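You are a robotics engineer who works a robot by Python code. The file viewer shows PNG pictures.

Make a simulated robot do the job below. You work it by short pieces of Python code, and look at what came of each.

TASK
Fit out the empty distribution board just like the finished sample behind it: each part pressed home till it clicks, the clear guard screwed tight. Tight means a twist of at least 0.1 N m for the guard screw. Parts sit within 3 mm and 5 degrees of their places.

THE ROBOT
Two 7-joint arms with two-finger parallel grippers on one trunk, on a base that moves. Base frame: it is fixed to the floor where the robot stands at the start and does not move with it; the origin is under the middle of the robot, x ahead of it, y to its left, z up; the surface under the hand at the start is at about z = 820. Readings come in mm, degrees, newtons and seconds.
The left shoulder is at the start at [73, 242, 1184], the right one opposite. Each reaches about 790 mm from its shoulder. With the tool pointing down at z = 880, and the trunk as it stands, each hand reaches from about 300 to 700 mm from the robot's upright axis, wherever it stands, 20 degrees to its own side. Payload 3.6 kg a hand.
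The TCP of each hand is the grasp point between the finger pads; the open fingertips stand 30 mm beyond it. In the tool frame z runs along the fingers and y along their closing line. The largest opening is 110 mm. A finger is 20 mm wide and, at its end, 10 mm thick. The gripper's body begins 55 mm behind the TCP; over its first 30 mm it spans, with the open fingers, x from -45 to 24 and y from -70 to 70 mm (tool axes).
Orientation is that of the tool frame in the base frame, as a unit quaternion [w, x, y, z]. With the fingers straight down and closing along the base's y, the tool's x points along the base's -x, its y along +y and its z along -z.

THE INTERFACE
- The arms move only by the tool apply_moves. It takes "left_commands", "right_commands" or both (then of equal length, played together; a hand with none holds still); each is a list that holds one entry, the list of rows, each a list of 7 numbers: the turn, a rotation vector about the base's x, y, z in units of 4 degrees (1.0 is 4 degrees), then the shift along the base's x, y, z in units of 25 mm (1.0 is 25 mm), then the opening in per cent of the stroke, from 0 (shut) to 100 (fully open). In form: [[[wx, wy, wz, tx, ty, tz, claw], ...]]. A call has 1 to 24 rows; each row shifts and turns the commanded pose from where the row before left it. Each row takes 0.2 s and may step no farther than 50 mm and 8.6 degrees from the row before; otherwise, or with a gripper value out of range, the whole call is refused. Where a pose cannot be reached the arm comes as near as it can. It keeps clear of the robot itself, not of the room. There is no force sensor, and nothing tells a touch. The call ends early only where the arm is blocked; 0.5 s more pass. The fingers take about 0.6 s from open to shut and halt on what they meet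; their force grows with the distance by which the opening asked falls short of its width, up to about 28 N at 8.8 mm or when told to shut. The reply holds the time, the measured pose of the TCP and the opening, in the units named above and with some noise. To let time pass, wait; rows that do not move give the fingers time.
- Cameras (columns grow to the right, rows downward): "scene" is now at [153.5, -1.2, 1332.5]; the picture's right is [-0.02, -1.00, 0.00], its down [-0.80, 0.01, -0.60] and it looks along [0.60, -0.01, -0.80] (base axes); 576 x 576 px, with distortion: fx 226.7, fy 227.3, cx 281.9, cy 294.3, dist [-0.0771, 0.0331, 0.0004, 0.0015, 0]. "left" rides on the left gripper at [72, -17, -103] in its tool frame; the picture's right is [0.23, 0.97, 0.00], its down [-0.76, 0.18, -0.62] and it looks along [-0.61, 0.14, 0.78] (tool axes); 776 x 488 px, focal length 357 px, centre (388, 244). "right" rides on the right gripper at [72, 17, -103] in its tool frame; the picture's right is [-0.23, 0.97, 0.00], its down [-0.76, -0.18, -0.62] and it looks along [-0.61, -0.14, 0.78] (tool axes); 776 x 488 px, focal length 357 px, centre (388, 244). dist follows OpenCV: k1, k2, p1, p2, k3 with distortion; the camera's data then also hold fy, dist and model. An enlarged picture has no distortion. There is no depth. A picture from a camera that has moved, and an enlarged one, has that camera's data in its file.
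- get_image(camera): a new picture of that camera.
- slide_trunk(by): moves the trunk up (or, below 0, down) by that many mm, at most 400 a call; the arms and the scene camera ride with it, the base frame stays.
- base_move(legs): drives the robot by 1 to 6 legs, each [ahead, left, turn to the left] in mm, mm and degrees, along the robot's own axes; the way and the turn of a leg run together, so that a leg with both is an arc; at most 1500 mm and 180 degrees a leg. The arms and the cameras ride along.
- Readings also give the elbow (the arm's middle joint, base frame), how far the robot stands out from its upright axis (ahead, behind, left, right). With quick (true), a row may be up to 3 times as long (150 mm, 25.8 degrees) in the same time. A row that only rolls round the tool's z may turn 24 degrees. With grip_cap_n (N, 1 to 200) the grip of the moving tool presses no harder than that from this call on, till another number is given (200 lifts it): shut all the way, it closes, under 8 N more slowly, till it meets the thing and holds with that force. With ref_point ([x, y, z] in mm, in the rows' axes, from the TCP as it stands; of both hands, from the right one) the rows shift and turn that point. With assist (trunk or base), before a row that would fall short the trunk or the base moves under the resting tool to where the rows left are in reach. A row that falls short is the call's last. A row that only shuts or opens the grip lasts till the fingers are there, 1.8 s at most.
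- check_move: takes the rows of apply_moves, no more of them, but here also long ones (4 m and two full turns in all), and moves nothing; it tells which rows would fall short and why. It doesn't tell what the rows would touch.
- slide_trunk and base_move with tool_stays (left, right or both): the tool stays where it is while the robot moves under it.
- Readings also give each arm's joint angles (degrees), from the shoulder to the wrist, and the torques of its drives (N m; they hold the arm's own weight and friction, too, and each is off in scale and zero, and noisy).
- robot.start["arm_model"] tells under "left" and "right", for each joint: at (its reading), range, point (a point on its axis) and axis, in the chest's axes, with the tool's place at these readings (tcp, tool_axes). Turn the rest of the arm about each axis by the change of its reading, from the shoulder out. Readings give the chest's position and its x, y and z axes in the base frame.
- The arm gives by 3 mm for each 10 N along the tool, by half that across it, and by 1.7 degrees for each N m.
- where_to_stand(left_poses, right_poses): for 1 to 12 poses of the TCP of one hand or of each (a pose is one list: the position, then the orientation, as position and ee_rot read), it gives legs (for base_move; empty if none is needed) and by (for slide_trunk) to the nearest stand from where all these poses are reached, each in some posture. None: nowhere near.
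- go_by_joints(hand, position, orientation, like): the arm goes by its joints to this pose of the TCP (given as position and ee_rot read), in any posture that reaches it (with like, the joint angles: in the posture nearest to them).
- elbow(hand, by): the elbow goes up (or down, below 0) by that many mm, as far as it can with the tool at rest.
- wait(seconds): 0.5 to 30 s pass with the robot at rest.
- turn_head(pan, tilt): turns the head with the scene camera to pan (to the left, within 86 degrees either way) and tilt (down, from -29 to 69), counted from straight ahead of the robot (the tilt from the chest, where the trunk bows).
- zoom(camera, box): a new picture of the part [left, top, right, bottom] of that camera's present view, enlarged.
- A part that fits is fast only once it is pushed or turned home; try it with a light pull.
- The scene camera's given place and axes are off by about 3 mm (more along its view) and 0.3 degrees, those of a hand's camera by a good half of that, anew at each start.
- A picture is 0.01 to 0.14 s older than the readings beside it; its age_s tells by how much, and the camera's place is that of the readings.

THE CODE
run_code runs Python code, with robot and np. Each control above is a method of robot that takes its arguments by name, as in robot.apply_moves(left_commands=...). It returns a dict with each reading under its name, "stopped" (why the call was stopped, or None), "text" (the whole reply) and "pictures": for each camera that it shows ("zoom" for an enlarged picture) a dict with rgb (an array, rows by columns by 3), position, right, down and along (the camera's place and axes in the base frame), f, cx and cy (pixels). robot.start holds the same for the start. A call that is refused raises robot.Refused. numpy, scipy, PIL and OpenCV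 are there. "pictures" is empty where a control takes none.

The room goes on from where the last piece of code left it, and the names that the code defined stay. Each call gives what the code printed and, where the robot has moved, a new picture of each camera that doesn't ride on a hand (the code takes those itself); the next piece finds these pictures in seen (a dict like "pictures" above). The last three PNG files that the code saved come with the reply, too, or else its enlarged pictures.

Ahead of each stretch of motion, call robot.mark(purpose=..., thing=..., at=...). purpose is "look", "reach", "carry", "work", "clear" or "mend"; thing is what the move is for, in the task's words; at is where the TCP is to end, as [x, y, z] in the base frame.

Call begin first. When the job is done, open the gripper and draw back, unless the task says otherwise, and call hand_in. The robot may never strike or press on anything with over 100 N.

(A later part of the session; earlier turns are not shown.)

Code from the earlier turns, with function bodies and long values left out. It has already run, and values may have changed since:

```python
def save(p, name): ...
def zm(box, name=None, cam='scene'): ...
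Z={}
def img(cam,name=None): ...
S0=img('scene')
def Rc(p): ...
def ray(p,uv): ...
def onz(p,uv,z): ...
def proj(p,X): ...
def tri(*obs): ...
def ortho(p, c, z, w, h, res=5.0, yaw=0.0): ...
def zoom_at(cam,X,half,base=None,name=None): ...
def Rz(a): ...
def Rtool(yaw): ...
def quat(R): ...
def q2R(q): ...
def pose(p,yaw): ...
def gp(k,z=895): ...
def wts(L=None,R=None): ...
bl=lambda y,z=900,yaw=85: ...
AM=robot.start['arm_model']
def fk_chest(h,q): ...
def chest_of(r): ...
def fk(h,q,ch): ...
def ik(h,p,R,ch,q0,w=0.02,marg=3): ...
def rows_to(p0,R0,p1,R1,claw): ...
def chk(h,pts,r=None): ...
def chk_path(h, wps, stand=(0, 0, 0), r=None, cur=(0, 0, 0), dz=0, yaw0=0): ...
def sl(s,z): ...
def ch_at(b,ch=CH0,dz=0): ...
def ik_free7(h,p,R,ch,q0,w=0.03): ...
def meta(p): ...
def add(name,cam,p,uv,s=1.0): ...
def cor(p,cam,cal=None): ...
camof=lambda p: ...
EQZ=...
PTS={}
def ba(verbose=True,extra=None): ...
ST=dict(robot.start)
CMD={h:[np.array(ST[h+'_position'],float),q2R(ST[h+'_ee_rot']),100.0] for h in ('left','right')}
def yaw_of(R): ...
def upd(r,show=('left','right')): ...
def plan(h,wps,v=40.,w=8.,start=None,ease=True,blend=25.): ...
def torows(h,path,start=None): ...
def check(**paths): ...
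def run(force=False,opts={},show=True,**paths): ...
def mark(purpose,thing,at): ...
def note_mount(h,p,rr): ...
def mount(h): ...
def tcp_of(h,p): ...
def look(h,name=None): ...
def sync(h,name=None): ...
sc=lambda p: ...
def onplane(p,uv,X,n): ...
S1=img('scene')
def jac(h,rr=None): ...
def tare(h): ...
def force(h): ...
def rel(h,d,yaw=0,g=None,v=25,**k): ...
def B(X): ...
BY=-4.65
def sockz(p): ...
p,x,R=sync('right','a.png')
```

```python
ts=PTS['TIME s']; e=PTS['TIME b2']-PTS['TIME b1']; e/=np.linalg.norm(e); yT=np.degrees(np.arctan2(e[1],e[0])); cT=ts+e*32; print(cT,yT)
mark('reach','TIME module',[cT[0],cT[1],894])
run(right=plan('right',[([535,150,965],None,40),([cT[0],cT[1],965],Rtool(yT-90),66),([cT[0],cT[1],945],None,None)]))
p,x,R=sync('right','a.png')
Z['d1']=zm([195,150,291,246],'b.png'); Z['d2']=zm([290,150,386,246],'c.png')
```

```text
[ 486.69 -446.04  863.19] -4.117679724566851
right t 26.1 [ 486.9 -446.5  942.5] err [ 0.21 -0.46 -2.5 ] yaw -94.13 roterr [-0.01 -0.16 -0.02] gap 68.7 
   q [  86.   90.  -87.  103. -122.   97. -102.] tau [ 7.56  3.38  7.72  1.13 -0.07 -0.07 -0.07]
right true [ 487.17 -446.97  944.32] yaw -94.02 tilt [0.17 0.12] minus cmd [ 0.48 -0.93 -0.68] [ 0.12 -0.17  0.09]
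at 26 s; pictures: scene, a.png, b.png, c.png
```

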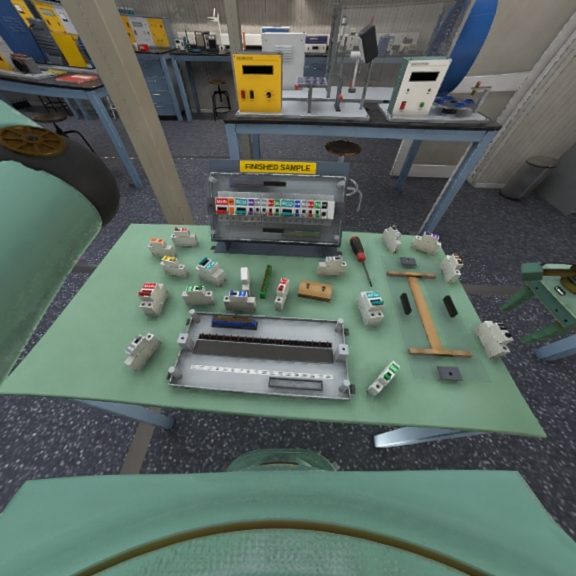

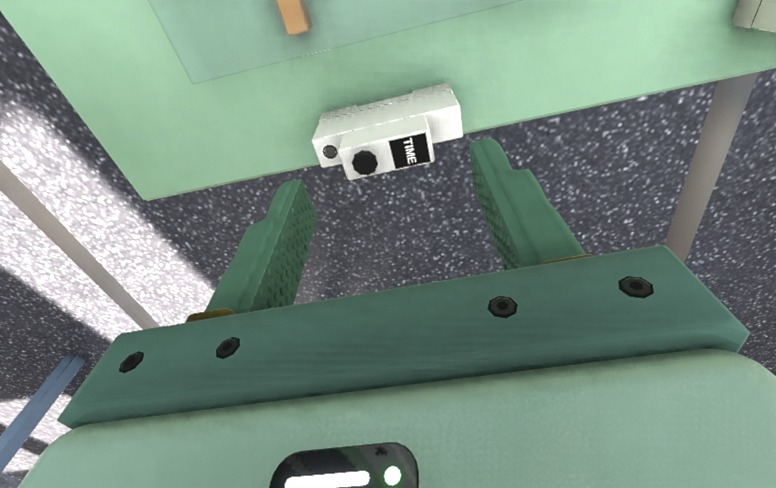

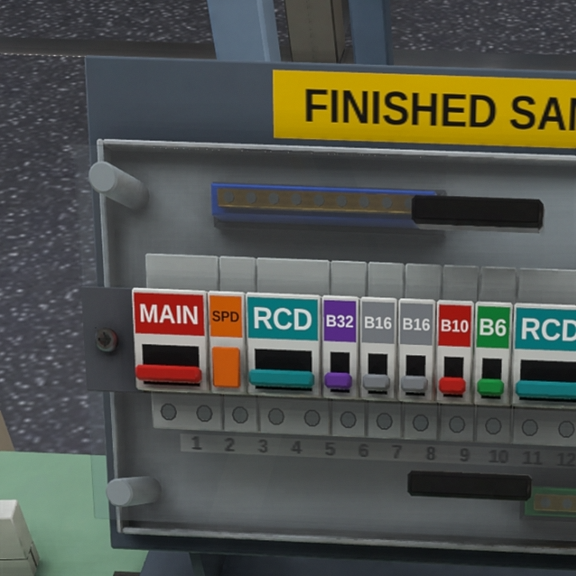

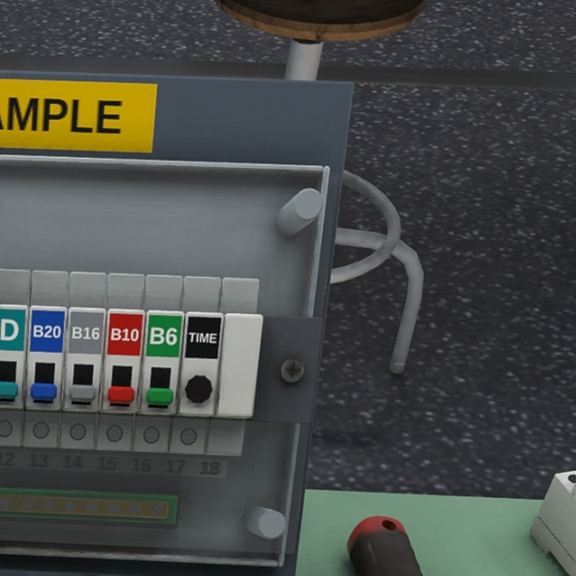

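```python
HT=p
for nm,a,b in [('topL',(Z['sl'],(257,74)),(Z['d1'],(85,56))),('postTL',(Z['sl'],(267,180)),(Z['d1'],(102,177))),('screwL',(Z['sl'],(272,327)),(Z['d1'],(105,340))),('postBL',(Z['sl'],(289,469)),(Z['d1'],(119,493))),('botL',(Z['sl'],(288,526)),(Z['d1'],(110,547))),
   ('topR',(Z['sr'],(239,60)),(Z['d2'],(352,84))),('screwR',(Z['sr'],(181,320)),(Z['d2'],(292,371))),('postBR',(Z['sr'],(169,467)),(Z['d2'],(271,524))),('sdhole',(Z['sr'],(300,481)),(Z['d2'],(388,526))),('handleB',(Z['s1'],(405,425)),(Z['d1'],(409,473)))]:
    print(nm,*tri((sc(a[0]),a[1]),(sc(b[0]),b[1])))
Z['e1']=zm([135,220,231,316],'a.png'); Z['e2']=zm([215,240,311,336],'b.png'); Z['e3']=zm([295,228,391,324],'c.png')
```

```text
topL [ 970.05  274.73 1057.21] [0.28 0.28]
postTL [ 888.39  256.96 1035.91] [0.08 0.08]
screwL [836.98 259.37 983.04] [0.21 0.21]
postBL [802.51 261.93 919.74] [0.31 0.31]
botL [825.58 283.78 866.47] [0.39 0.39]
topR [ 925.33 -131.23 1060.91] [0.22 0.22]
screwR [805.24 -97.9  984.16] [0.01 0.01]
postBR [776.18 -96.01 917.51] [0.61 0.61]
sdhole [ 860.07 -191.29  849.65] [0.43 0.43]
handleB [781.66 112.82 945.93] [0.02 0.02]
at 26 s; pictures: a.png, b.png, c.png
```

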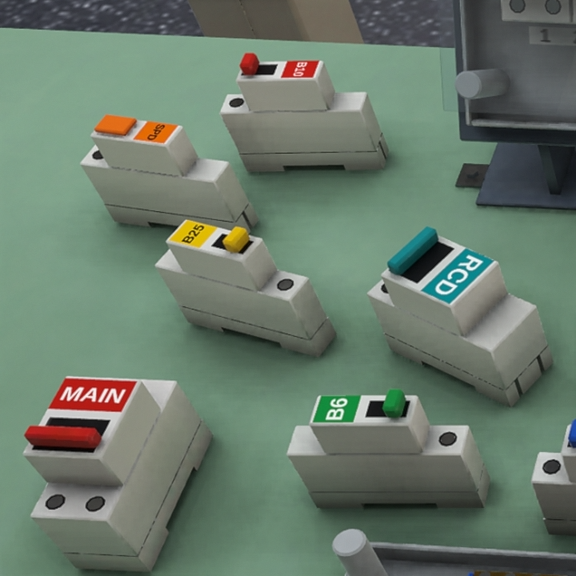

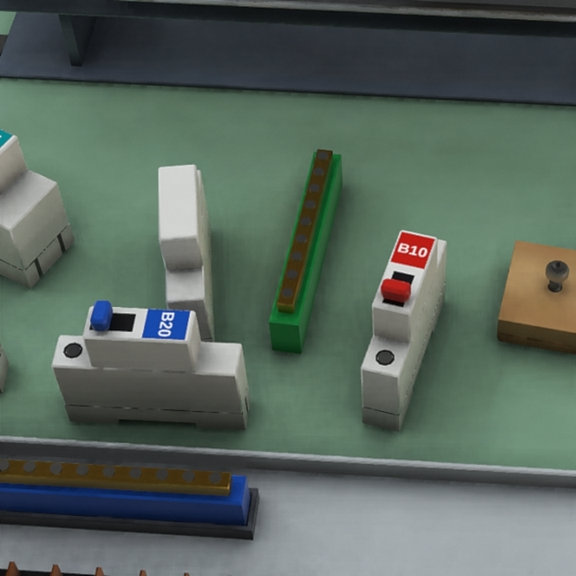

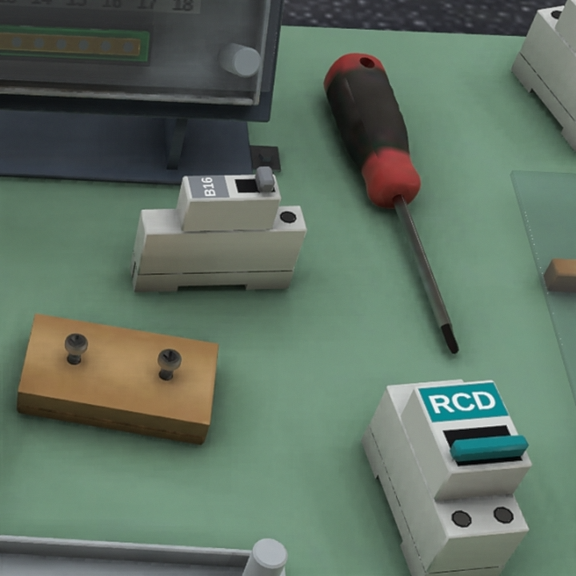

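```python
g1=tri((sc(Z['e2']),(287,298)),(cor(Z['a'],'right'),(244,403))); g9=tri((sc(Z['e2']),(324,156)),(cor(Z['a'],'right'),(657,352)))
print(g1,g9); cG=(g1[0]+g9[0])/2; dG=g9[0]-g1[0]; yG=np.degrees(np.arctan2(dG[1],dG[0])); print(cG,yG,np.linalg.norm(dG))
pc=cor(Z['a'],'right')
cs=np.array([onz(pc,uv,885.3) for uv in [(355,229),(655,119),(645,215),(358,314)]]); cK=cs.mean(0); d=cs[1]+cs[2]-cs[0]-cs[3]; yK=np.degrees(np.arctan2(d[1],d[0])); print(cs,cK,yK)
chN=chest_of(ST)
for z in (950,861):
    q,e=ik('left',np.array([cG[0],cG[1],z]),Rtool(yG),chN,np.array([80,0,-75,50,100,-110,90.])); print(z,q,e)
q,e=ik('left',np.array([398,34,865]),Rtool(-94.65),chN,np.array([60,10,-75,110,110,-130,50.])); print(q,e)
q,e=ik('left',np.array([458,-44,900]),Rtool(-94.65),chN,np.array([60,10,-75,110,110,-130,50.])); print(q,e)
q,e=ik('left',np.array([600,330,1080]),Rtool(yG),chN,np.array([90,20,-75,80,100,-110,70.])); print(q,e)
# emulate the joint-space path
q0=np.array(ST['left_joint angles'])
for tgt in ([cG[0],cG[1],1000],[600,330,1080]):
  q1,e=ik('left',np.array(tgt,float),Rtool(yG),chN,np.array([90,10,-75,60,100,-110,80.]))
  for s in np.linspace(0,1,9):
    p_,R_,pts=fk('left',q0+(q1-q0)*s,chN); print(round(s,2),np.round(p_),np.round(pts[3]),np.round(pts[5]),R_[:,2])
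```

```text
(array([642.14, 113.89, 849.67]), array([0.36, 0.36])) (array([730.23,  99.19, 850.03]), array([0.76, 0.76]))
[686.18 106.54 849.85] -9.473533486303387 89.31539564000867
[[645.94 169.07 885.3 ]
 [688.42 173.42 885.3 ]
 [690.76 157.17 885.3 ]
 [647.54 152.77 885.3 ]] [668.17 163.11 885.3 ] 5.8303120883461155
950 [  84.53    3.87  -71.65   56.6   108.92 -118.69   79.96] 0.001797869003377076
861 [  77.02    1.29  -73.92   49.     97.16 -105.38   69.11] 0.0042180639469690155
[  60.11    5.83  -82.84  112.56  104.25 -133.82   54.14] 0.001404233882030069
[  66.18   -8.73  -76.82   89.52  106.04 -133.62   44.53] 0.004650539936376748
[ 106.     48.9   -84.99   98.36  139.87 -124.11   84.06] 0.0074912057483446535
0.0 [ 563.  554. 1117.] [ 482.  289. 1223.] [ 563.  554. 1307.] [ 0.  0. -1.]
0.12 [ 551.  642. 1245.] [ 482.  295. 1223.] [ 564.  518. 1388.] [-0.07  0.65 -0.75]
0.25 [ 565.  645. 1431.] [ 483.  298. 1222.] [ 570.  456. 1448.] [-0.02  1.   -0.09]
0.38 [ 604.  523. 1599.] [ 483.  299. 1218.] [ 582.  377. 1479.] [0.12 0.77 0.63]
0.5 [ 657.  308. 1657.] [ 484.  300. 1211.] [ 601.  292. 1476.] [0.29 0.08 0.95]
0.62 [ 702.   94. 1566.] [ 485.  300. 1202.] [ 624.  213. 1440.] [ 0.41 -0.63  0.66]
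0.75 [ 722.  -24. 1365.] [ 485.  302. 1189.] [ 648.  151. 1375.] [ 0.39 -0.92 -0.05]
0.88 [ 711.   -9. 1149.] [ 485.  305. 1174.] [ 670.  114. 1288.] [ 0.22 -0.64 -0.73]
1.0 [ 686.  107. 1000.] [ 484.  311. 1157.] [ 686.  107. 1190.] [ 0. -0. -1.]
0.0 [ 563.  554. 1117.] [ 482.  289. 1223.] [ 563.  554. 1307.] [ 0.  0. -1.]
0.12 [ 496.  680. 1256.] [ 482.  324. 1232.] [ 511.  558. 1401.] [-0.08  0.64 -0.76]
0.25 [ 426.  709. 1456.] [ 478.  357. 1239.] [ 469.  525. 1475.] [-0.22  0.97 -0.1 ]
0.38 [ 392.  601. 1643.] [ 471.  387. 1243.] [ 448.  467. 1520.] [-0.3   0.7   0.64]
0.5 [ 427.  398. 1720.] [ 462.  416. 1244.] [ 455.  401. 1533.] [-0.15 -0.02  0.99]
0.62 [ 520.  210. 1641.] [ 451.  444. 1240.] [ 484.  343. 1510.] [ 0.18 -0.7   0.69]
0.75 [ 610.  136. 1444.] [ 438.  472. 1234.] [ 529.  307. 1454.] [ 0.43 -0.9  -0.05]
0.88 [ 638.  195. 1230.] [ 420.  500. 1224.] [ 572.  303. 1371.] [ 0.35 -0.57 -0.75]
1.0 [ 600.  330. 1080.] [ 398.  529. 1213.] [ 600.  330. 1270.] [ 0. -0. -1.]
at 26 s; pictures: none, as the robot has not moved
```

```python
mark('reach','green terminal bar',[cG[0],cG[1],861])
tgt=np.array([580,330,1090.])
q1,e=ik('left',tgt,Rtool(yG),chN,np.array([95,40,-80,95,125,-120,80.])); print(q1,e)
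try:
    r=robot.go_by_joints(hand='left',position=[float(v) for v in tgt],orientation=quat(Rtool(yG)),like=[float(v) for v in q1])
    CMD['left'][0]=tgt; CMD['left'][1]=Rtool(yG); upd(r); 
except robot.Refused as e: print('refused',e)
```

```text
[ 106.66   51.1   -83.55  103.08  142.81 -126.44   88.32] 0.0037762554549319043
refused it found no way there; nothing moved
at 26 s; pictures: scene
```

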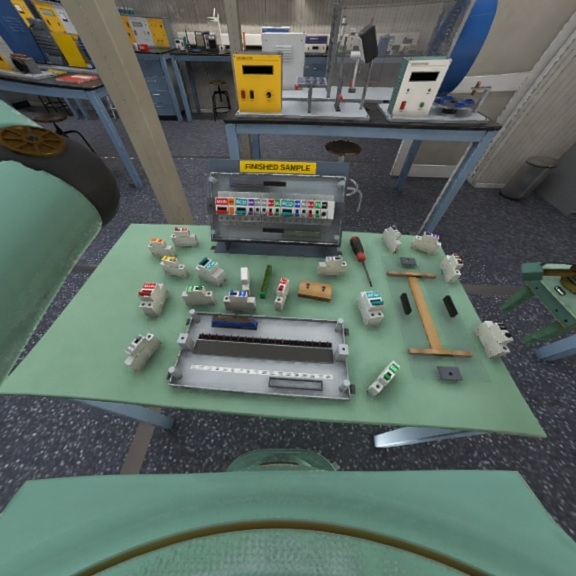

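```python
q0=np.array(ST['left_joint angles'])
def segdev(P_):
    a,b=P_[0],P_[-1]; d=b-a; t=np.clip((P_-a)@d/(d@d),0,1); return np.linalg.norm(P_-(a+np.outer(t,d)),axis=1).max()
def jp(qa,qb,n=9): return np.array([fk('left',qa+(qb-qa)*s,chN)[0] for s in np.linspace(0,1,n)])
from scipy.optimize import minimize
tgt=np.array([660,230,1060.])
q1,e=ik('left',tgt,Rtool(yG),chN,np.array([95,20,-80,70,120,-120,80.])); print(q1,e)
rg=np.array(AM['left']['range'])
def cost(qb):
    A_=jp(q0,qb,7);B_=jp(qb,q1,7);P_=np.r_[A_,B_[1:]]
    L=np.linalg.norm(np.diff(P_,axis=0),axis=1).sum()
    pen=max(segdev(A_)-140,0)*10+max(segdev(B_)-140,0)*10+np.maximum(1060-P_[:,2],0).sum()*10
    ds=np.linalg.norm(P_-np.clip(P_,[790,-130,820],[980,285,1065]),axis=1); pen+=np.maximum(135-ds,0).sum()*10
    pen+=(np.maximum(rg[:,0]+6-qb,0)+np.maximum(qb-rg[:,1]+6,0)).sum()*100
    return L+pen+0.5*(np.abs(qb-q0).sum()+np.abs(qb-q1).sum())
best=None
for x0 in ([85,20,0,25,70,0,65],[95,20,-60,30,70,20,65],[100,0,60,40,60,-20,65],[100,30,-70,40,140,60,65]):
    s=minimize(cost,np.array(x0,float),method='Powell',options=dict(maxfev=900,xtol=0.5,ftol=1e-3)); print(s.x,s.fun)
    if best is None or s.fun<best.fun: best=s
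qb=best.x; print(np.round(jp(q0,qb)),np.round(jp(qb,q1)),segdev(jp(q0,qb)),segdev(jp(qb,q1)))
```

```text
[ 100.66   27.97  -81.39   79.34  133.48 -124.13   85.36] 0.002836583272253688
[116.9  -16.99  24.95   8.01  40.16  51.55  50.45] 1845.194423753283
[115.22  24.62 -56.38  28.17  72.38  65.11  54.91] 3318.736069324117
[ 99.82 -16.94  15.59  39.    91.56 -20.69  85.24] 2789.370108159962
[126.78  21.47 -55.    44.97 156.77  58.45  50.68] 3012.2244786258416
[[ 563.  554. 1117.]
 [ 592.  568. 1169.]
 [ 627.  572. 1231.]
 [ 666.  561. 1299.]
 [ 707.  531. 1367.]
 [ 748.  480. 1428.]
 [ 787.  411. 1473.]
 [ 820.  331. 1497.]
 [ 848.  249. 1494.]] [[ 848.  249. 1494.]
 [ 851.  268. 1549.]
 [ 841.  252. 1583.]
 [ 827.  206. 1580.]
 [ 812.  150. 1527.]
 [ 794.  110. 1426.]
 [ 764.  109. 1296.]
 [ 719.  152. 1165.]
 [ 660.  230. 1060.]] 140.24003488022015 137.29050838420864
at 26 s; pictures: none, as the robot has not moved
```

```python
def fkv(h,Q,ch):
    m=AM[h]; Q=np.asarray(Q,float); n=Q.shape[0]; R=np.tile(np.eye(3),(n,1,1)); t=np.zeros((n,3)); pts=[]
    for i in range(7):
        a=np.array(m['axis'][i]); a=a/np.linalg.norm(a); p=np.array(m['point'][i]); pts.append(R@p+t)
        K=np.array([[0,-a[2],a[1]],[a[2],0,-a[0]],[-a[1],a[0],0]]); th=np.radians(Q[:,i]-m['at'][i])[:,None,None]
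        Ri=np.eye(3)+np.sin(th)*K+(1-np.cos(th))*(K@K)
        t=t+np.einsum('nij,nj->ni',R,p-Ri@p); R=R@Ri
    return (R@np.array(m['tcp'])+t)@ch[1].T+ch[0], ch[1]@R@np.array(m['tool_axes']).T, np.stack(pts,1)@ch[1].T+ch[0]
from scipy.optimize import differential_evolution
def costv(X):
    X=X.T; n=len(X); s=np.linspace(0,1,9)[None,:,None]; c=np.zeros(n)
    for qa,qb_ in ((np.tile(q0,(n,1)),X),(X,np.tile(q1,(n,1)))):
        Q=qa[:,None]+(qb_-qa)[:,None]*s; P_=fkv('left',Q.reshape(-1,7),chN)[0].reshape(n,9,3)
        c+=np.linalg.norm(np.diff(P_,axis=1),axis=2).sum(1)+0.4*np.abs(qb_-qa).sum(1)
        d=P_[:,-1]-P_[:,0]; t=np.clip(np.einsum('nki,ni->nk',P_-P_[:,:1],d)/(d*d).sum(1)[:,None],0,1)
        dev=np.linalg.norm(P_-(P_[:,:1]+t[...,None]*d[:,None]),axis=2).max(1); c+=np.maximum(dev-170,0)*10
        c+=np.maximum(1040-P_[...,2],0).sum(1)*10+np.maximum(np.minimum(P_[:,0,2],P_[:,-1,2])-35-P_[...,2],0).sum(1)*10
        ds=np.linalg.norm(P_-np.clip(P_,[790,-130,820],[980,285,1065]),axis=2); c+=np.maximum(135-ds,0).sum(1)*10
    return c
tgt=np.array([650,230,1060.]); q1,e=ik('left',tgt,Rtool(yG),chN,np.array([95,20,-80,70,120,-120,80.]))
for seed in range(3):
    s=differential_evolution(costv,[(a+6,b-6) for a,b in rg],vectorized=True,updating='deferred',popsize=25,maxiter=200,seed=seed,polish=False,tol=1e-4); print(s.x,s.fun)
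    if seed==0 or s.fun<best.fun: best=s
qb=best.x; print(np.round(jp(q0,qb)),np.round(jp(qb,q1)),segdev(jp(q0,qb)),segdev(jp(qb,q1)))
```

```text
Traceback (most recent call last):
  File "code43", line 22, in <module>
    s=differential_evolution(costv,[(a+6,b-6) for a,b in rg],vectorized=True,updating='deferred',popsize=25,maxiter=200,seed=seed,polish=False,tol=1e-4); print(s.x,s.fun)
RuntimeError: The map-like callable must be of the form f(func, iterable), returning a sequence of numbers the same length as 'iterable'
at 26 s; pictures: none, as the robot has not moved
```

```python
def costv(X):
    X=X.T; n=len(X); s=np.linspace(0,1,9)[None,:,None]; c=np.zeros(n)
    for qa,qb_ in ((np.tile(q0,(n,1)),X),(X,np.tile(q1,(n,1)))):
        Q=qa[:,None]+(qb_-qa)[:,None]*s; P_=fkv('left',Q.reshape(-1,7),chN)[0].reshape(n,9,3)
        c+=np.linalg.norm(np.diff(P_,axis=1),axis=2).sum(1)+0.4*np.abs(qb_-qa).sum(1)
        d=P_[:,-1]-P_[:,0]; t=np.clip(np.einsum('nki,ni->nk',P_-P_[:,:1],d)/(d*d).sum(1)[:,None],0,1)
        dev=np.linalg.norm(P_-(P_[:,:1]+t[...,None]*d[:,None]),axis=2).max(1); c+=np.maximum(dev-170,0)*10
        c+=np.maximum(1040-P_[...,2],0).sum(1)*10+np.maximum(np.minimum(P_[:,0,2],P_[:,-1,2])[:,None]-35-P_[...,2],0).sum(1)*10
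        ds=np.linalg.norm(P_-np.clip(P_,[790,-130,820],[980,285,1065]),axis=2); c+=np.maximum(135-ds,0).sum(1)*10
    return c
for seed in range(3):
    s=differential_evolution(costv,[(a+6,b-6) for a,b in rg],vectorized=True,updating='deferred',popsize=25,maxiter=200,seed=seed,polish=False,tol=1e-4); print(s.x,s.fun)
    if seed==0 or s.fun<best.fun: best=s
qb=best.x; print(np.round(jp(q0,qb)),np.round(jp(qb,q1)),segdev(jp(q0,qb)),segdev(jp(qb,q1)))
```

```text
[ 35.28  29.27  45.69  53.47 157.99 -90.94  62.32] 1456.6323263074364
[106.98 -15.22  58.37   8.04 -17.37  79.96  59.83] 1724.8840307461892
[ 35.25  29.08  45.81  53.41 157.9  -90.89  71.79] 1456.679116173073
[[ 563.  554. 1117.]
 [ 553.  646. 1090.]
 [ 564.  733. 1090.]
 [ 593.  794. 1108.]
 [ 631.  819. 1131.]
 [ 662.  806. 1144.]
 [ 674.  765. 1139.]
 [ 659.  712. 1113.]
 [ 618.  661. 1069.]] [[ 618.  661. 1069.]
 [ 676.  553. 1117.]
 [ 705.  445. 1151.]
 [ 708.  347. 1167.]
 [ 697.  269. 1163.]
 [ 680.  217. 1143.]
 [ 664.  193. 1113.]
 [ 654.  199. 1083.]
 [ 650.  230. 1060.]] 169.94616010994682 124.35218841131291
at 26 s; pictures: none, as the robot has not moved
```

```python
for qa,qc in ((q0,qb),(qb,q1)):
    Q=qa+(qc-qa)*np.linspace(0,1,5)[:,None]; P_,R_,pts=fkv('left',Q,chN); print(np.round(np.c_[pts[:,3],pts[:,5]]),R_[:,:,2])
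pb,Rb,_=fk('left',qb,chN)
try:
    r=robot.go_by_joints(hand='left',position=[float(v) for v in pb],orientation=quat(Rb),like=[float(v) for v in qb])
    CMD['left'][0]=pb; CMD['left'][1]=Rb; upd(r,('left',))
    r=robot.go_by_joints(hand='left',position=[float(v) for v in tgt],orientation=quat(Rtool(yG)),like=[float(v) for v in q1])
    CMD['left'][0]=tgt; CMD['left'][1]=Rtool(yG); upd(r,('left',)); print(r['text'])
except robot.Refused as e: print('refused',e)
```

```text
[[ 482.  289. 1223.  563.  554. 1307.]
 [ 480.  341. 1133.  583.  596. 1221.]
 [ 444.  391. 1052.  581.  636. 1126.]
 [ 383.  440.  992.  549.  674. 1029.]
 [ 308.  484.  961.  485.  713.  943.]] [[ 0.    0.   -1.  ]
 [-0.1   0.72 -0.69]
 [ 0.27  0.96  0.03]
 [ 0.66  0.48  0.58]
 [ 0.7  -0.27  0.66]]
[[ 308.  484.  961.  485.  713.  943.]
 [ 377.  472. 1009.  625.  602. 1081.]
 [ 425.  458. 1070.  683.  454. 1201.]
 [ 451.  446. 1135.  677.  315. 1259.]
 [ 458.  441. 1202.  650.  230. 1250.]] [[ 0.7  -0.27  0.66]
 [ 0.42 -0.83  0.37]
 [ 0.08 -0.98 -0.2 ]
 [-0.07 -0.64 -0.77]
 [-0.   -0.   -1.  ]]
refused it found no way there; nothing moved
at 26 s; pictures: scene
```

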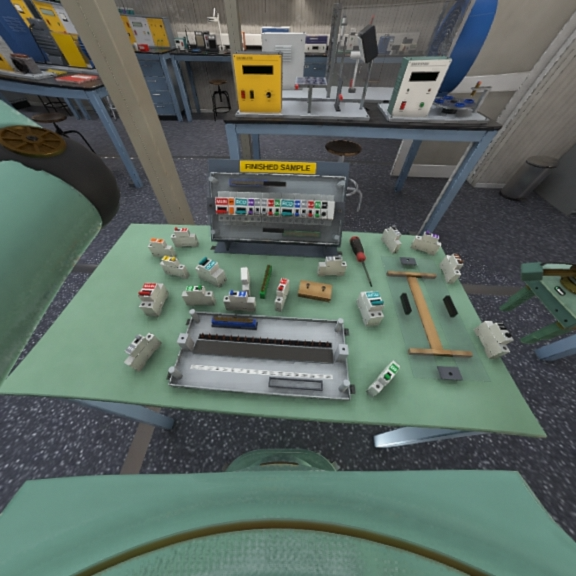

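```python
def gbj(h,q):
    p_,R_,_=fk(h,q,chest_of(ST))
    try:
        r=robot.go_by_joints(hand=h,position=[float(v) for v in p_],orientation=quat(R_),like=[float(v) for v in q])
        CMD[h][0]=p_; CMD[h][1]=R_; upd(r,(h,)); return True
    except robot.Refused as e: print('refused',e); return False
qm=q0+(qb-q0)*0.72
print(qm,segdev(jp(q0,qm,21)),segdev(jp(qm,q1,21)),np.round(jp(qm,q1)))
ok=gbj('left',qm)
```

```text
[ 54.5   18.39  53.76  62.94 123.41 -27.54  58.9 ] 91.73651104805397 298.3718714535657 [[ 674.  777. 1142.]
 [ 734.  652. 1266.]
 [ 757.  505. 1343.]
 [ 752.  361. 1365.]
 [ 730.  244. 1336.]
 [ 703.  170. 1272.]
 [ 680.  147. 1192.]
 [ 662.  170. 1116.]
 [ 650.  230. 1060.]]
refused it found no way there; nothing moved
at 26 s; pictures: scene
```

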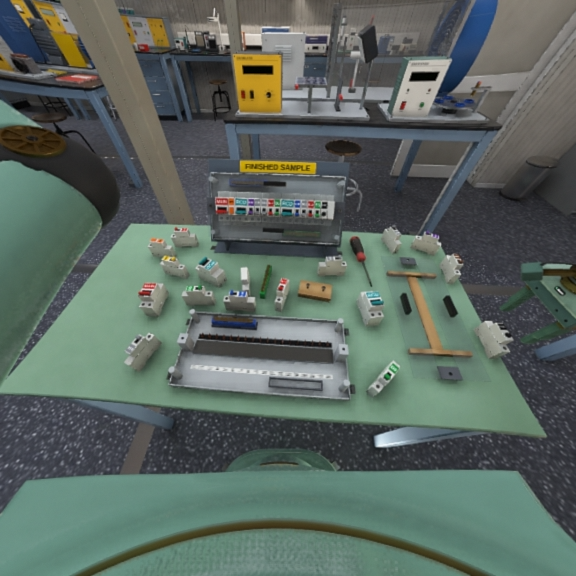

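```python
pL=img('left','a.png')
def az(p,uv):
    o,d=ray(p,uv); return o[:2],d[:2]/np.linalg.norm(d[:2])
for u0,u1 in (((100,0),(103,0)),((52,0),(57,0)),((183,210),(192,222))):
    (o0,d0),(o1,d1)=az(S0,u0),az(S1,u1); t=np.linalg.solve(np.c_[d0,-d1],o1-o0); print(o0+t[0]*d0,np.degrees(np.arctan2(d0[1],d0[0])),np.degrees(np.arctan2(d1[1],d1[0])))
Q=q0+(qb-q0)*np.linspace(0,1,21)[1:,None]; P_,R_,_=fkv('left',Q,chN)
print(check(left=[(a,b,100) for a,b in zip(P_,R_)]))
Q=q0+(q1-q0)*np.linspace(0,1,25)[1:,None]; P_,R_,_=fkv('left',Q,chN)
print(check(left=[(a,b,100) for a,b in zip(P_,R_)]+[]))
```

```text
[3392.37 1533.59] 25.35464401232011 24.99482987998822
[1205.8   626.18] 30.80325884634039 30.275640329221396
[1271.34  528.9 ] 25.37116655804241 24.256636207644867
every row is in reach
every row is in reach
at 26 s; pictures: scene, a.png
```

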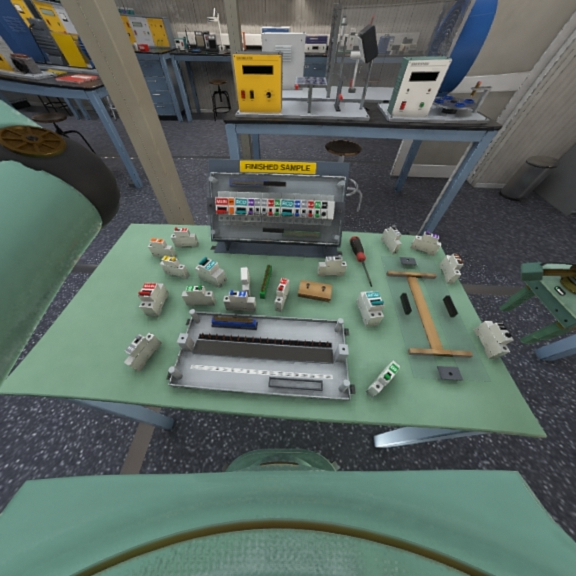

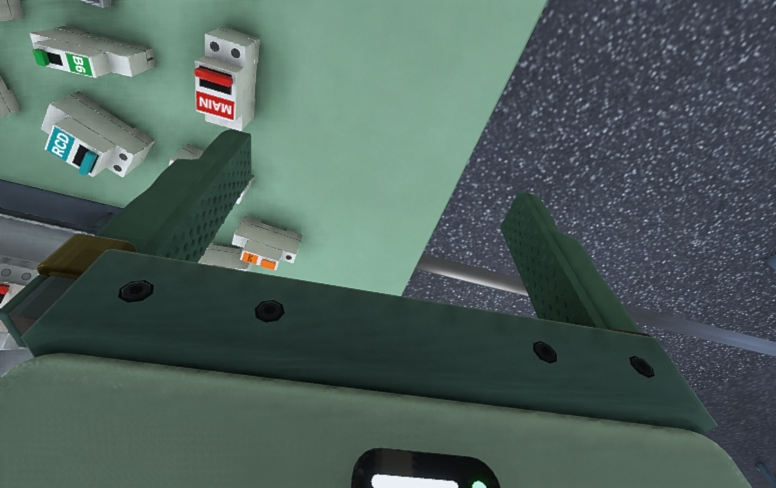

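```python
def cart(qs,ns):
    out=[]
    for (qa,qc),n in zip(zip(qs[:-1],qs[1:]),ns):
        Q=qa+(qc-qa)*np.linspace(0,1,n+1)[1:,None]; P_,R_,_=fkv('left',Q,chN); out+=[(a,b,100) for a,b in zip(P_,R_)]
    return out
probe=[(np.array([cG[0],cG[1],861]),Rtool(yG),100),(np.array([560,80,960]),Rtool(-50),100),(np.array([398,34,865.]),Rtool(-95),100),(np.array([458,-44,900.]),Rtool(-95),100),(np.array([617,289,900.]),Rtool(-2),100),(np.array([463,390,900.]),Rtool(66),100)]
print(1,check(left=cart([q0,qb,q1],[9,9])+probe))
print(2,check(left=cart([q0,q1],[18])+probe))
print(3,check(left=[(tgt,Rtool(yG),100)]+probe))
print(4,check(left=cart([q0,np.array([106.98,-15.22,58.37,8.04,-17.37,79.96,59.83]),q1],[6,12])+probe))
```

```text
1 every row is in reach
2 every row is in reach
3 left hand would fall short: row 1, 2, 3, 4, 5, 6, 7 (row 1: joint 2, 3 at its end (1 is at the shoulder); short by 120.0 mm and 4.0 degrees; another posture of the arm reaches the last pose; with assist the robot looks for a place from which the rows are in reach)
4 every row is in reach
at 26 s; pictures: scene
```

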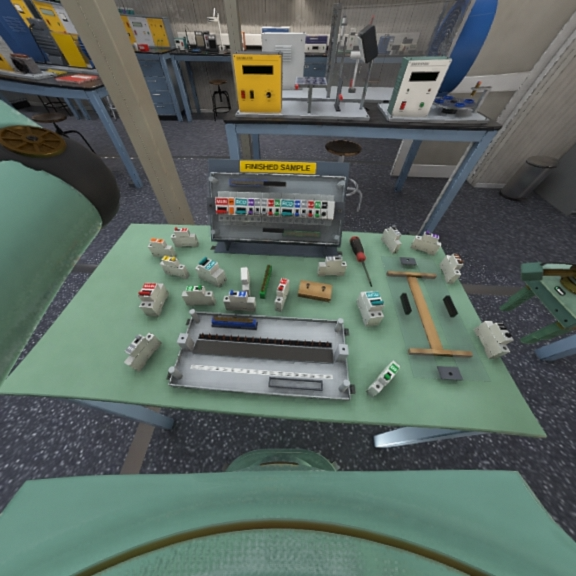

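```python
wt=np.ones(24); wt[[0,-1]]=0.35; wt[[1,-2]]=0.7
ss=np.cumsum(wt)/wt.sum()
Q=q0+(q1-q0)*ss[:,None]; P_,R_,_=fkv('left',Q,chN)
p0_=fk('left',q0,chN)[0]; off=CMD['left'][0]-p0_
pth=[(a+off*(1-s),b,100*(1-s)+s*36/1.1) for a,b,s in zip(P_,R_,ss)]
rows=np.array(torows('left',pth)); print(np.linalg.norm(rows[:,:3],axis=1).max()*4,np.linalg.norm(rows[:,3:6],axis=1).max()*25); print(np.round(P_[::3]))
r=run(left=pth,opts=dict(quick=True)); print(r['text'])
```

```text
17.214658903962498 85.33081936728888
[[ 557.  570. 1130.]
 [ 516.  671. 1274.]
 [ 481.  673. 1493.]
 [ 484.  520. 1673.]
 [ 538.  283. 1701.]
 [ 617.   99. 1551.]
 [ 667.   66. 1311.]
 [ 662.  174. 1108.]]
NOT RUN: left hand would fall short: row 21, 22, 23, 24 (row 21: joint 3, 7 at its end (1 is at the shoulder); short by 48.0 mm and 11.0 degrees; another posture of the arm reaches the last pose; with assist the robot looks for a place from which the rows are in reach)
Traceback (most recent call last):
  File "code49", line 7, in <module>
    r=run(left=pth,opts=dict(quick=True)); print(r['text'])
  File "code18", line 56, in run
    print('NOT RUN:',t); raise RuntimeError('out of reach')
                         ^^^^^^^^^^^^^^^^^^^^^^^^^^^^^^^^^^
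RuntimeError: out of reach
at 26 s; pictures: scene
```

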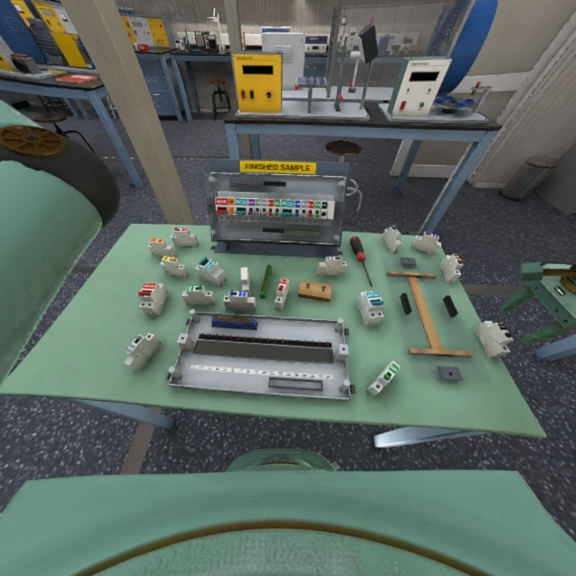

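```python
wt=np.ones(24); wt[0]=0.5; wt[-1]=0.5
ss=np.cumsum(wt)/wt.sum()*0.47
Q=q0+(q1-q0)*ss[:,None]; P_,R_,_=fkv('left',Q,chN)
pth=[(a+off*(1-s),b,100*(1-s)+s*36/1.1) for a,b,s in zip(P_,R_,ss)]
rows=np.array(torows('left',pth)); print(np.linalg.norm(rows[:,:3],axis=1).max()*4,np.linalg.norm(rows[:,3:6],axis=1).max()*25,Q[-1])
r=run(left=pth); print(r['text'])
```

```text
7.747949945415547 37.61583120803416 [102.53   8.7    0.97  85.08  81.28  13.73  67.44]
left t 31.9 [ 503.9  416.6 1708.7] err [ 0.95 -0.71  0.93] yaw -146.12 roterr [-0.39 -0.01  0.15] gap 76.1 
   q [104.  21. -15.  85.  90.  30.  64.] tau [14.2   0.03  0.95  0.45  0.08 -0.27  0.02]
time_s: 31.9
left_position: [503.9, 416.6, 1708.7]
left_ee_rot: [-0.284, 0.015, 0.119, 0.951]
left_finger_gap: 76.1
left_joint angles: [104.3, 21.3, -14.6, 84.8, 89.9, 30.1, 64.4]
left_joint torques: [14.2, 0.03, 0.95, 0.45, 0.08, -0.27, 0.02]
left_elbow: [459.5, 419.0, 1242.4]
right_position: [487.0, -446.8, 944.8]
right_ee_rot: [0.001, 0.732, 0.681, 0.001]
right_finger_gap: 65.6
right_joint angles: [86.3, 89.8, -86.8, 102.7, -121.6, 97.3, -102.6]
right_joint torques: [7.43, 3.93, 7.75, 0.67, 0.01, -0.08, -0.12]
right_elbow: [203.8, -481.2, 1181.1]
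left joints allow a turn about the tool's z of: [230.0, -100.0]
trunk travel left (down, up): [-300.0, 463.0]
robot x, y, heading: [100.9, 71.0, -0.1]
stands out: [461.0, 317.0, 415.0, 616.0]
chest position: [153.3, 72.2, 1187.0]
chest axes: [[0.9891, 0.0001, -0.1471], [-0.0001, 1.0, 0.0001], [0.1471, -0.0001, 0.9891]]
head pan, tilt: [-0.9, 52.8]
at 32 s; pictures: scene
```

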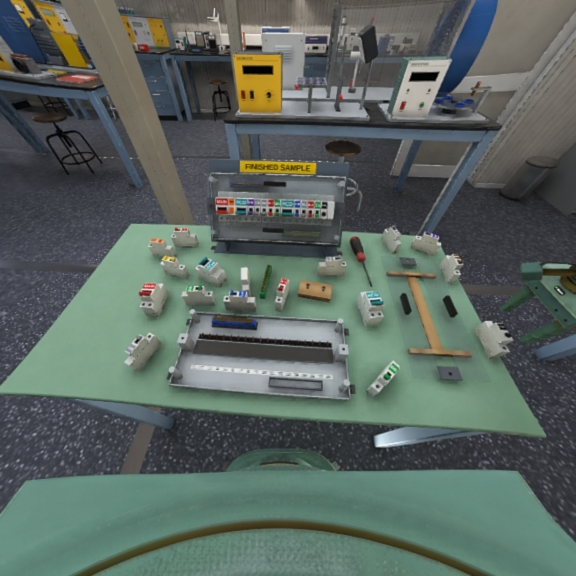

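```python
qa=np.array(ST['left_joint angles']); chN=chest_of(ST)
print(segdev(jp(qa,q1,21)))
for s in (1.0,0.8,0.65,0.5,0.35):
    qm=qa+(q1-qa)*s; dv=segdev(jp(qa,qm,21)); print(s,dv,qm)
    if dv<185:
        if gbj('left',qm): break
```

```text
256.66140268755004
1.0 256.66140268755004 [ 100.99   29.34  -81.95   82.59  134.02 -123.59   87.  ]
0.8 184.97205361683504 [101.65  27.73 -68.48  83.03 125.2  -92.85  82.48]
left t 35.4 [ 674.3  128.7 1172. ] err [-0.45  0.31  0.59] yaw -6.73 roterr [ 0.16  0.05 -0.1 ] gap 76.1 
   q [102.  28. -69.  83. 125. -93.  82.] tau [17.29 -0.63  6.35  0.    0.16  0.41  0.03]
at 35 s; pictures: scene
```

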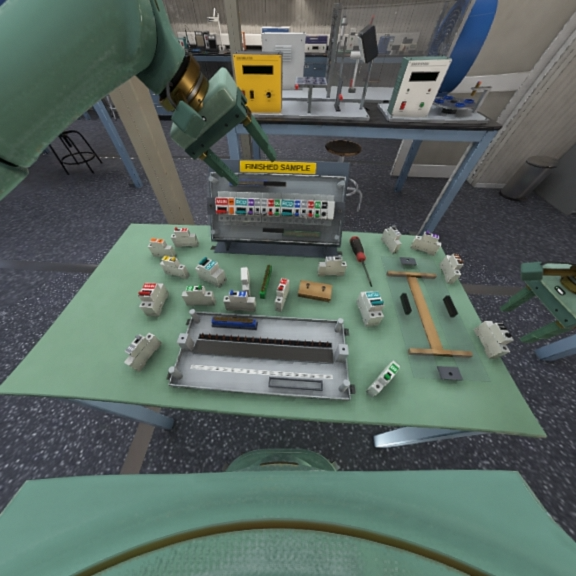

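```python
run(left=plan('left',[([cG[0]-3,cG[1],1020],Rtool(yG),40),([cG[0],cG[1],920],None,32)]))
p,x,R=sync('left','a.png'); HG=p
```

```text
left t 37.7 [686.1 105.1 920. ] err [-0.08 -1.44  0.  ] yaw -9.40 roterr [0.13 0.22 0.07] gap 32.1 
   q [  90.    5.  -89.   55.  115. -103.   74.] tau [18.11  0.21  4.7   0.98 -0.04  0.07  0.11]
left true [684.49 105.5  919.93] yaw -9.39 tilt [-0.17  0.24] minus cmd [-1.7  -1.04 -0.07] [0.25 0.17 0.09]
at 38 s; pictures: scene, a.png
```

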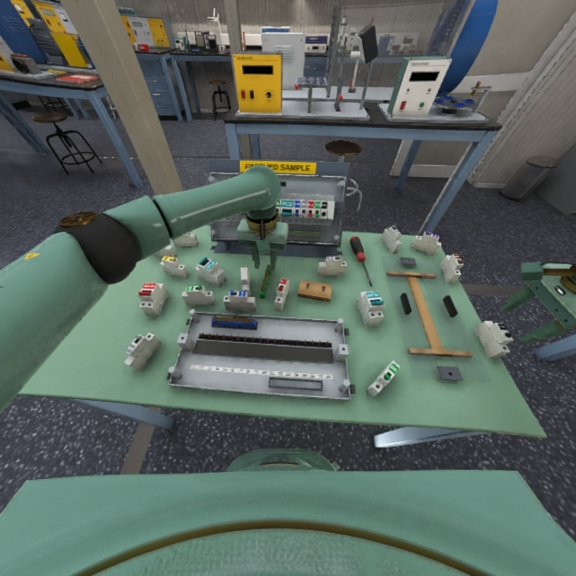

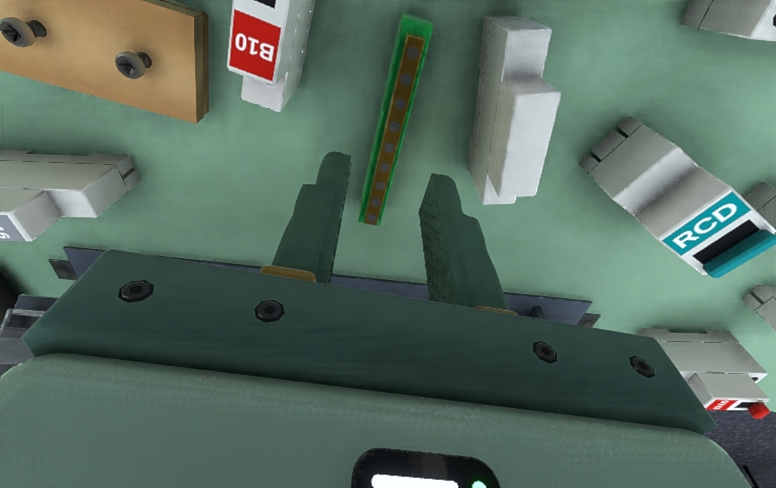

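```python
Z['gb']=zm([300,0,680,239],'a.png','left')
Z['scr']=zm([0,0,210,132],'b.png','left')
Z['scrS']=zm([293,270,337,314],'c.png')
```

```text
at 38 s; pictures: a.png, b.png, c.png
```

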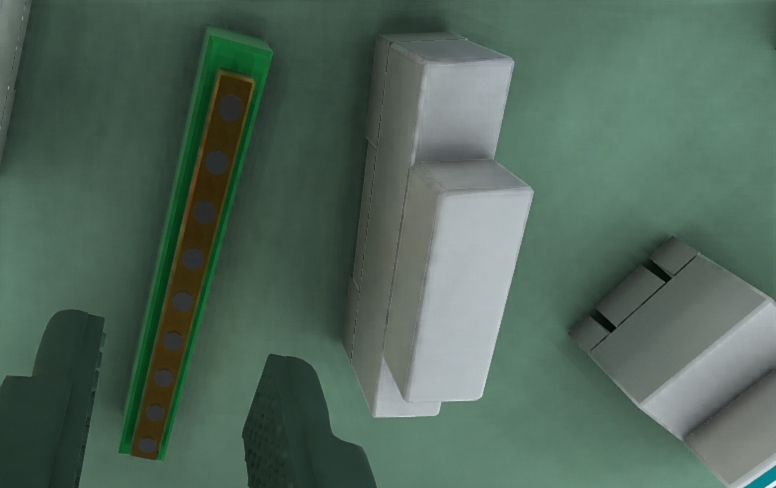

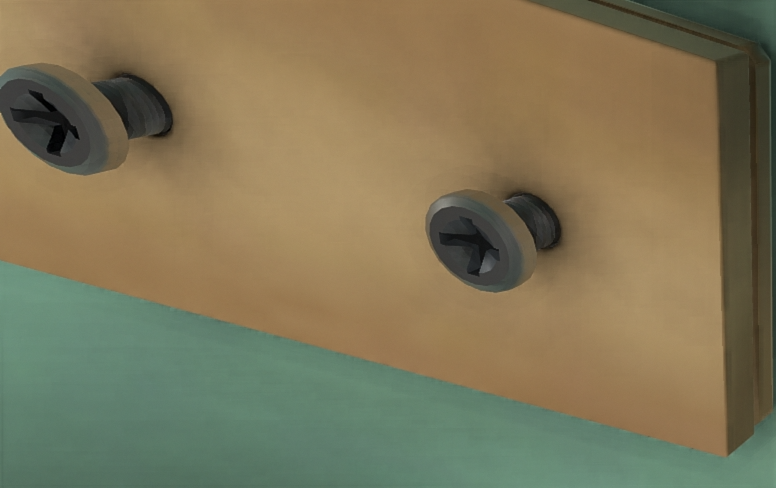

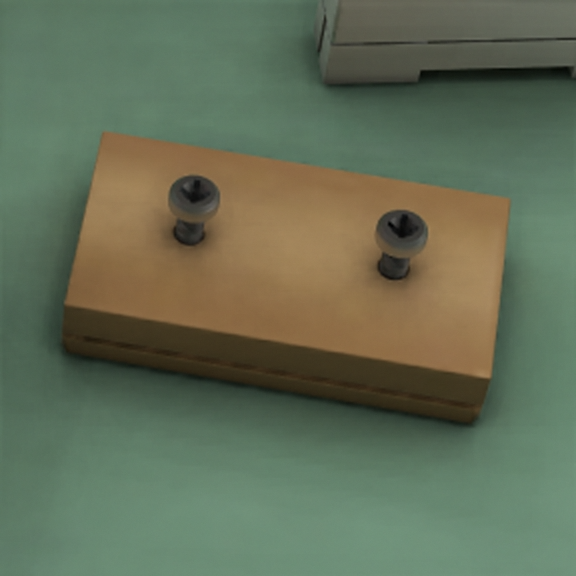

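```python
add('g1','left',Z['gb'],(230.5,108));add('g1','scene',Z['e2'],(287,298),1.5);add('g1','right',Z['a'],(244,403),1.5)
add('g9','left',Z['gb'],(146,446));add('g9','scene',Z['e2'],(324,156),1.5);add('g9','right',Z['a'],(657,352),1.5)
EQZ[5]+=['g1','g9']
add('blkNL','left',Z['scr'],(716,62),2);add('blkNL','scene',Z['scrS'],(65,305),2.5);add('blkNL','scene',Z['p3'],(31,358),1.5)
add('blkFL','left',Z['scr'],(727,457),2);add('blkFL','scene',Z['scrS'],(104,132),2.5);add('blkFL','scene',Z['p3'],(54,288),1.5)
EQZ.append(['blkNL','blkFL'])
add('scr1','left',Z['scr'],(470,244),3);add('scr1','scene',Z['scrS'],(194.5,192),2.5)
add('scr2','left',Z['scr'],(44,121),3);add('scr2','scene',Z['scrS'],(402,226),2.5)
EQZ.append(['scr1','scr2'])
ba(False)
for k in ['g1','g9','blkNL','blkFL','scr1','scr2','holeL','holeR','blueb1','B20 s']: print(k,PTS[k])
pc=cor(Z['gb'],'left'); zg=PTS['g1'][2]; a=onz(pc,(230.5,108),zg); b=onz(pc,(146,446),zg); cG=(a+b)/2; yG=np.degrees(np.arctan2(*(b-a)[[1,0]])); print(cG,yG,np.linalg.norm(b-a))
x,R=tcp_of('left',HG); d=np.array([cG[0],cG[1],861])-x
rel('left',d,yaw=yG-yaw_of(R),g=30)
p,x,R=sync('left','a.png')
```

```text
scene [ 2.07 -3.21  4.98  0.05  0.03 -0.22] +- [0.84 1.25 1.03 0.1  0.06 0.03]
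left [ 0.44  1.24  0.83  0.15  0.2  -0.03] +- [0.49 0.92 1.17 0.11 0.09 0.09]
right [ 0.6  -0.44  0.05 -0.28 -0.12  0.07] +- [0.54 0.93 1.06 0.12 0.07 0.06]
rms 0.8432714100396353 worst [('guardhole', 'right', np.float64(3.6)), ('TIME b1', 'scene', np.float64(2.1)), ('guardhole', 'right', np.float64(1.9)), ('guardhole', 'right', np.float64(1.8))]
g1 [641.92 114.41 850.43]
g9 [729.25  99.93 850.43]
blkNL [636.67  17.19 836.55]
blkFL [685.02   6.02 836.54]
scr1 [655.29  -9.97 851.71]
scr2 [645.51 -52.62 851.72]
holeL [487.23 288.23 870.37]
holeR [458.24 -69.96 870.36]
blueb1 [ 339.03 -233.05  820.23]
B20 s [602.83 204.21 862.48]
[685.71 107.12 850.43] -9.375794107453688 88.80382771949574
left t 38.9 [687.1 108.5 861.3] err [-0.31  0.34  0.23] yaw -9.40 roterr [-0.21  0.25  0.06] gap 30.0 
   q [ 84.   3. -89.  49. 108. -96.  67.] tau [17.86 -0.81  4.65  0.99 -0.09  0.1   0.06]
left true [686.23 108.89 861.14] yaw -9.37 tilt [-0.24 -0.09] minus cmd [-1.18  0.73  0.07] [-0.09  0.24  0.09]
at 39 s; pictures: scene, a.png
```

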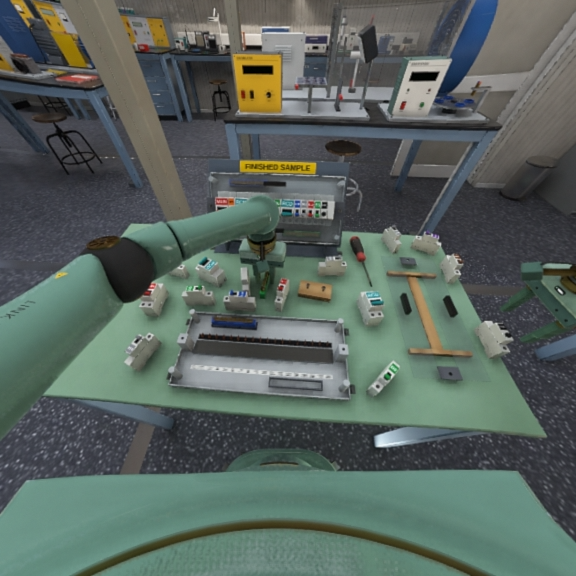

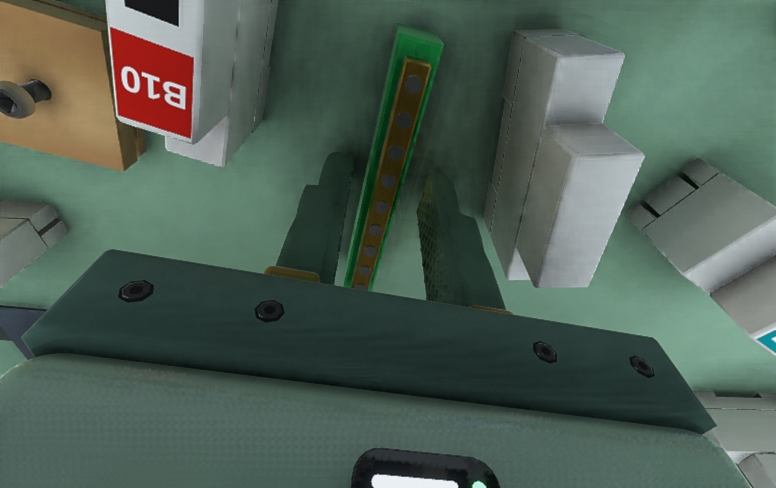

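```python
run(left=plan('left',[(None,None,0)]))
p,x,R=sync('left'); zgrip=x[2]
HC=(PTS['holeR']+PTS['holeL'])/2; HC[2]=0
def W(b): return Rz(BY)@np.asarray(b,float)+np.array([HC[0],HC[1],0])
sG=[onz(sc(Z['c2']),uv,830.3) for uv in [(33,408),(28,464),(351,430),(353,485)]]; print([B(s) for s in sG]); cS=np.mean(sG,0); print(cS,B(cS))
mark('carry','green terminal bar',[cS[0],cS[1],865])
run(left=plan('left',[(CMD['left'][0]+[0,0,95],None,None),([cS[0]+20,cS[1]+5,945],Rtool(BY-90),None),([cS[0],cS[1],915],None,None),([cS[0],cS[1],882],None,None)]))
p,x,R=sync('left','a.png'); H3=p
```

```text
left t 39.5 [687.5 108.5 861.8] err [0.09 0.34 0.73] yaw -9.40 roterr [-0.1   0.24  0.06] gap 13.0 
   q [ 84.   2. -89.  49. 108. -97.  67.] tau [17.99 -1.47  4.38  0.81  0.    0.04 -0.07]
left true [686.75 108.91 861.66] yaw -9.38 tilt [-0.25 -0.05] minus cmd [-0.66  0.75  0.6 ] [-0.05  0.25  0.08]
[array([-58.03, -21.56, 830.3 ]), array([-77.86, -21.79, 830.3 ]), array([ -57.84, -138.37,  830.3 ]), array([ -76.99, -138.28,  830.3 ])]
[398.79  34.89 830.3 ] [-67.68 -80.   830.3 ]
left t 43.1 [400.3  36.8 881.2] err [ 1.51  1.91 -0.8 ] yaw -94.62 roterr [-0.06  0.41  0.03] gap 13.1 
   q [  78.    6.  -95.  115.  106. -112.   51.] tau [12.02 -1.74  5.84  2.57 -0.07  0.12  0.04]
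left true [398.26  35.58 882.5 ] yaw -94.58 tilt [-0.38 -0.06] minus cmd [-0.54  0.69  0.5 ] [-0.06  0.38  0.07]
at 43 s; pictures: scene, a.png
```

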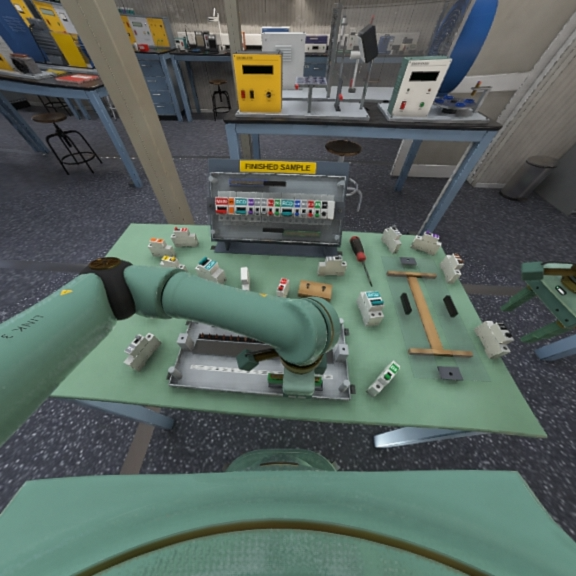

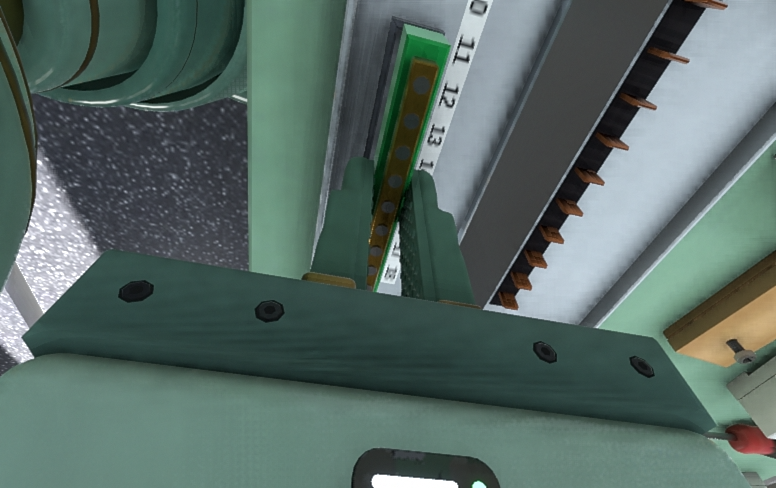

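```python
Z['sg2']=zm([355,0,485,82],'a.png','left')
Z['sg3']=zm([480,0,776,186],'b.png','left')
```

```text
at 43 s; pictures: a.png, b.png
```

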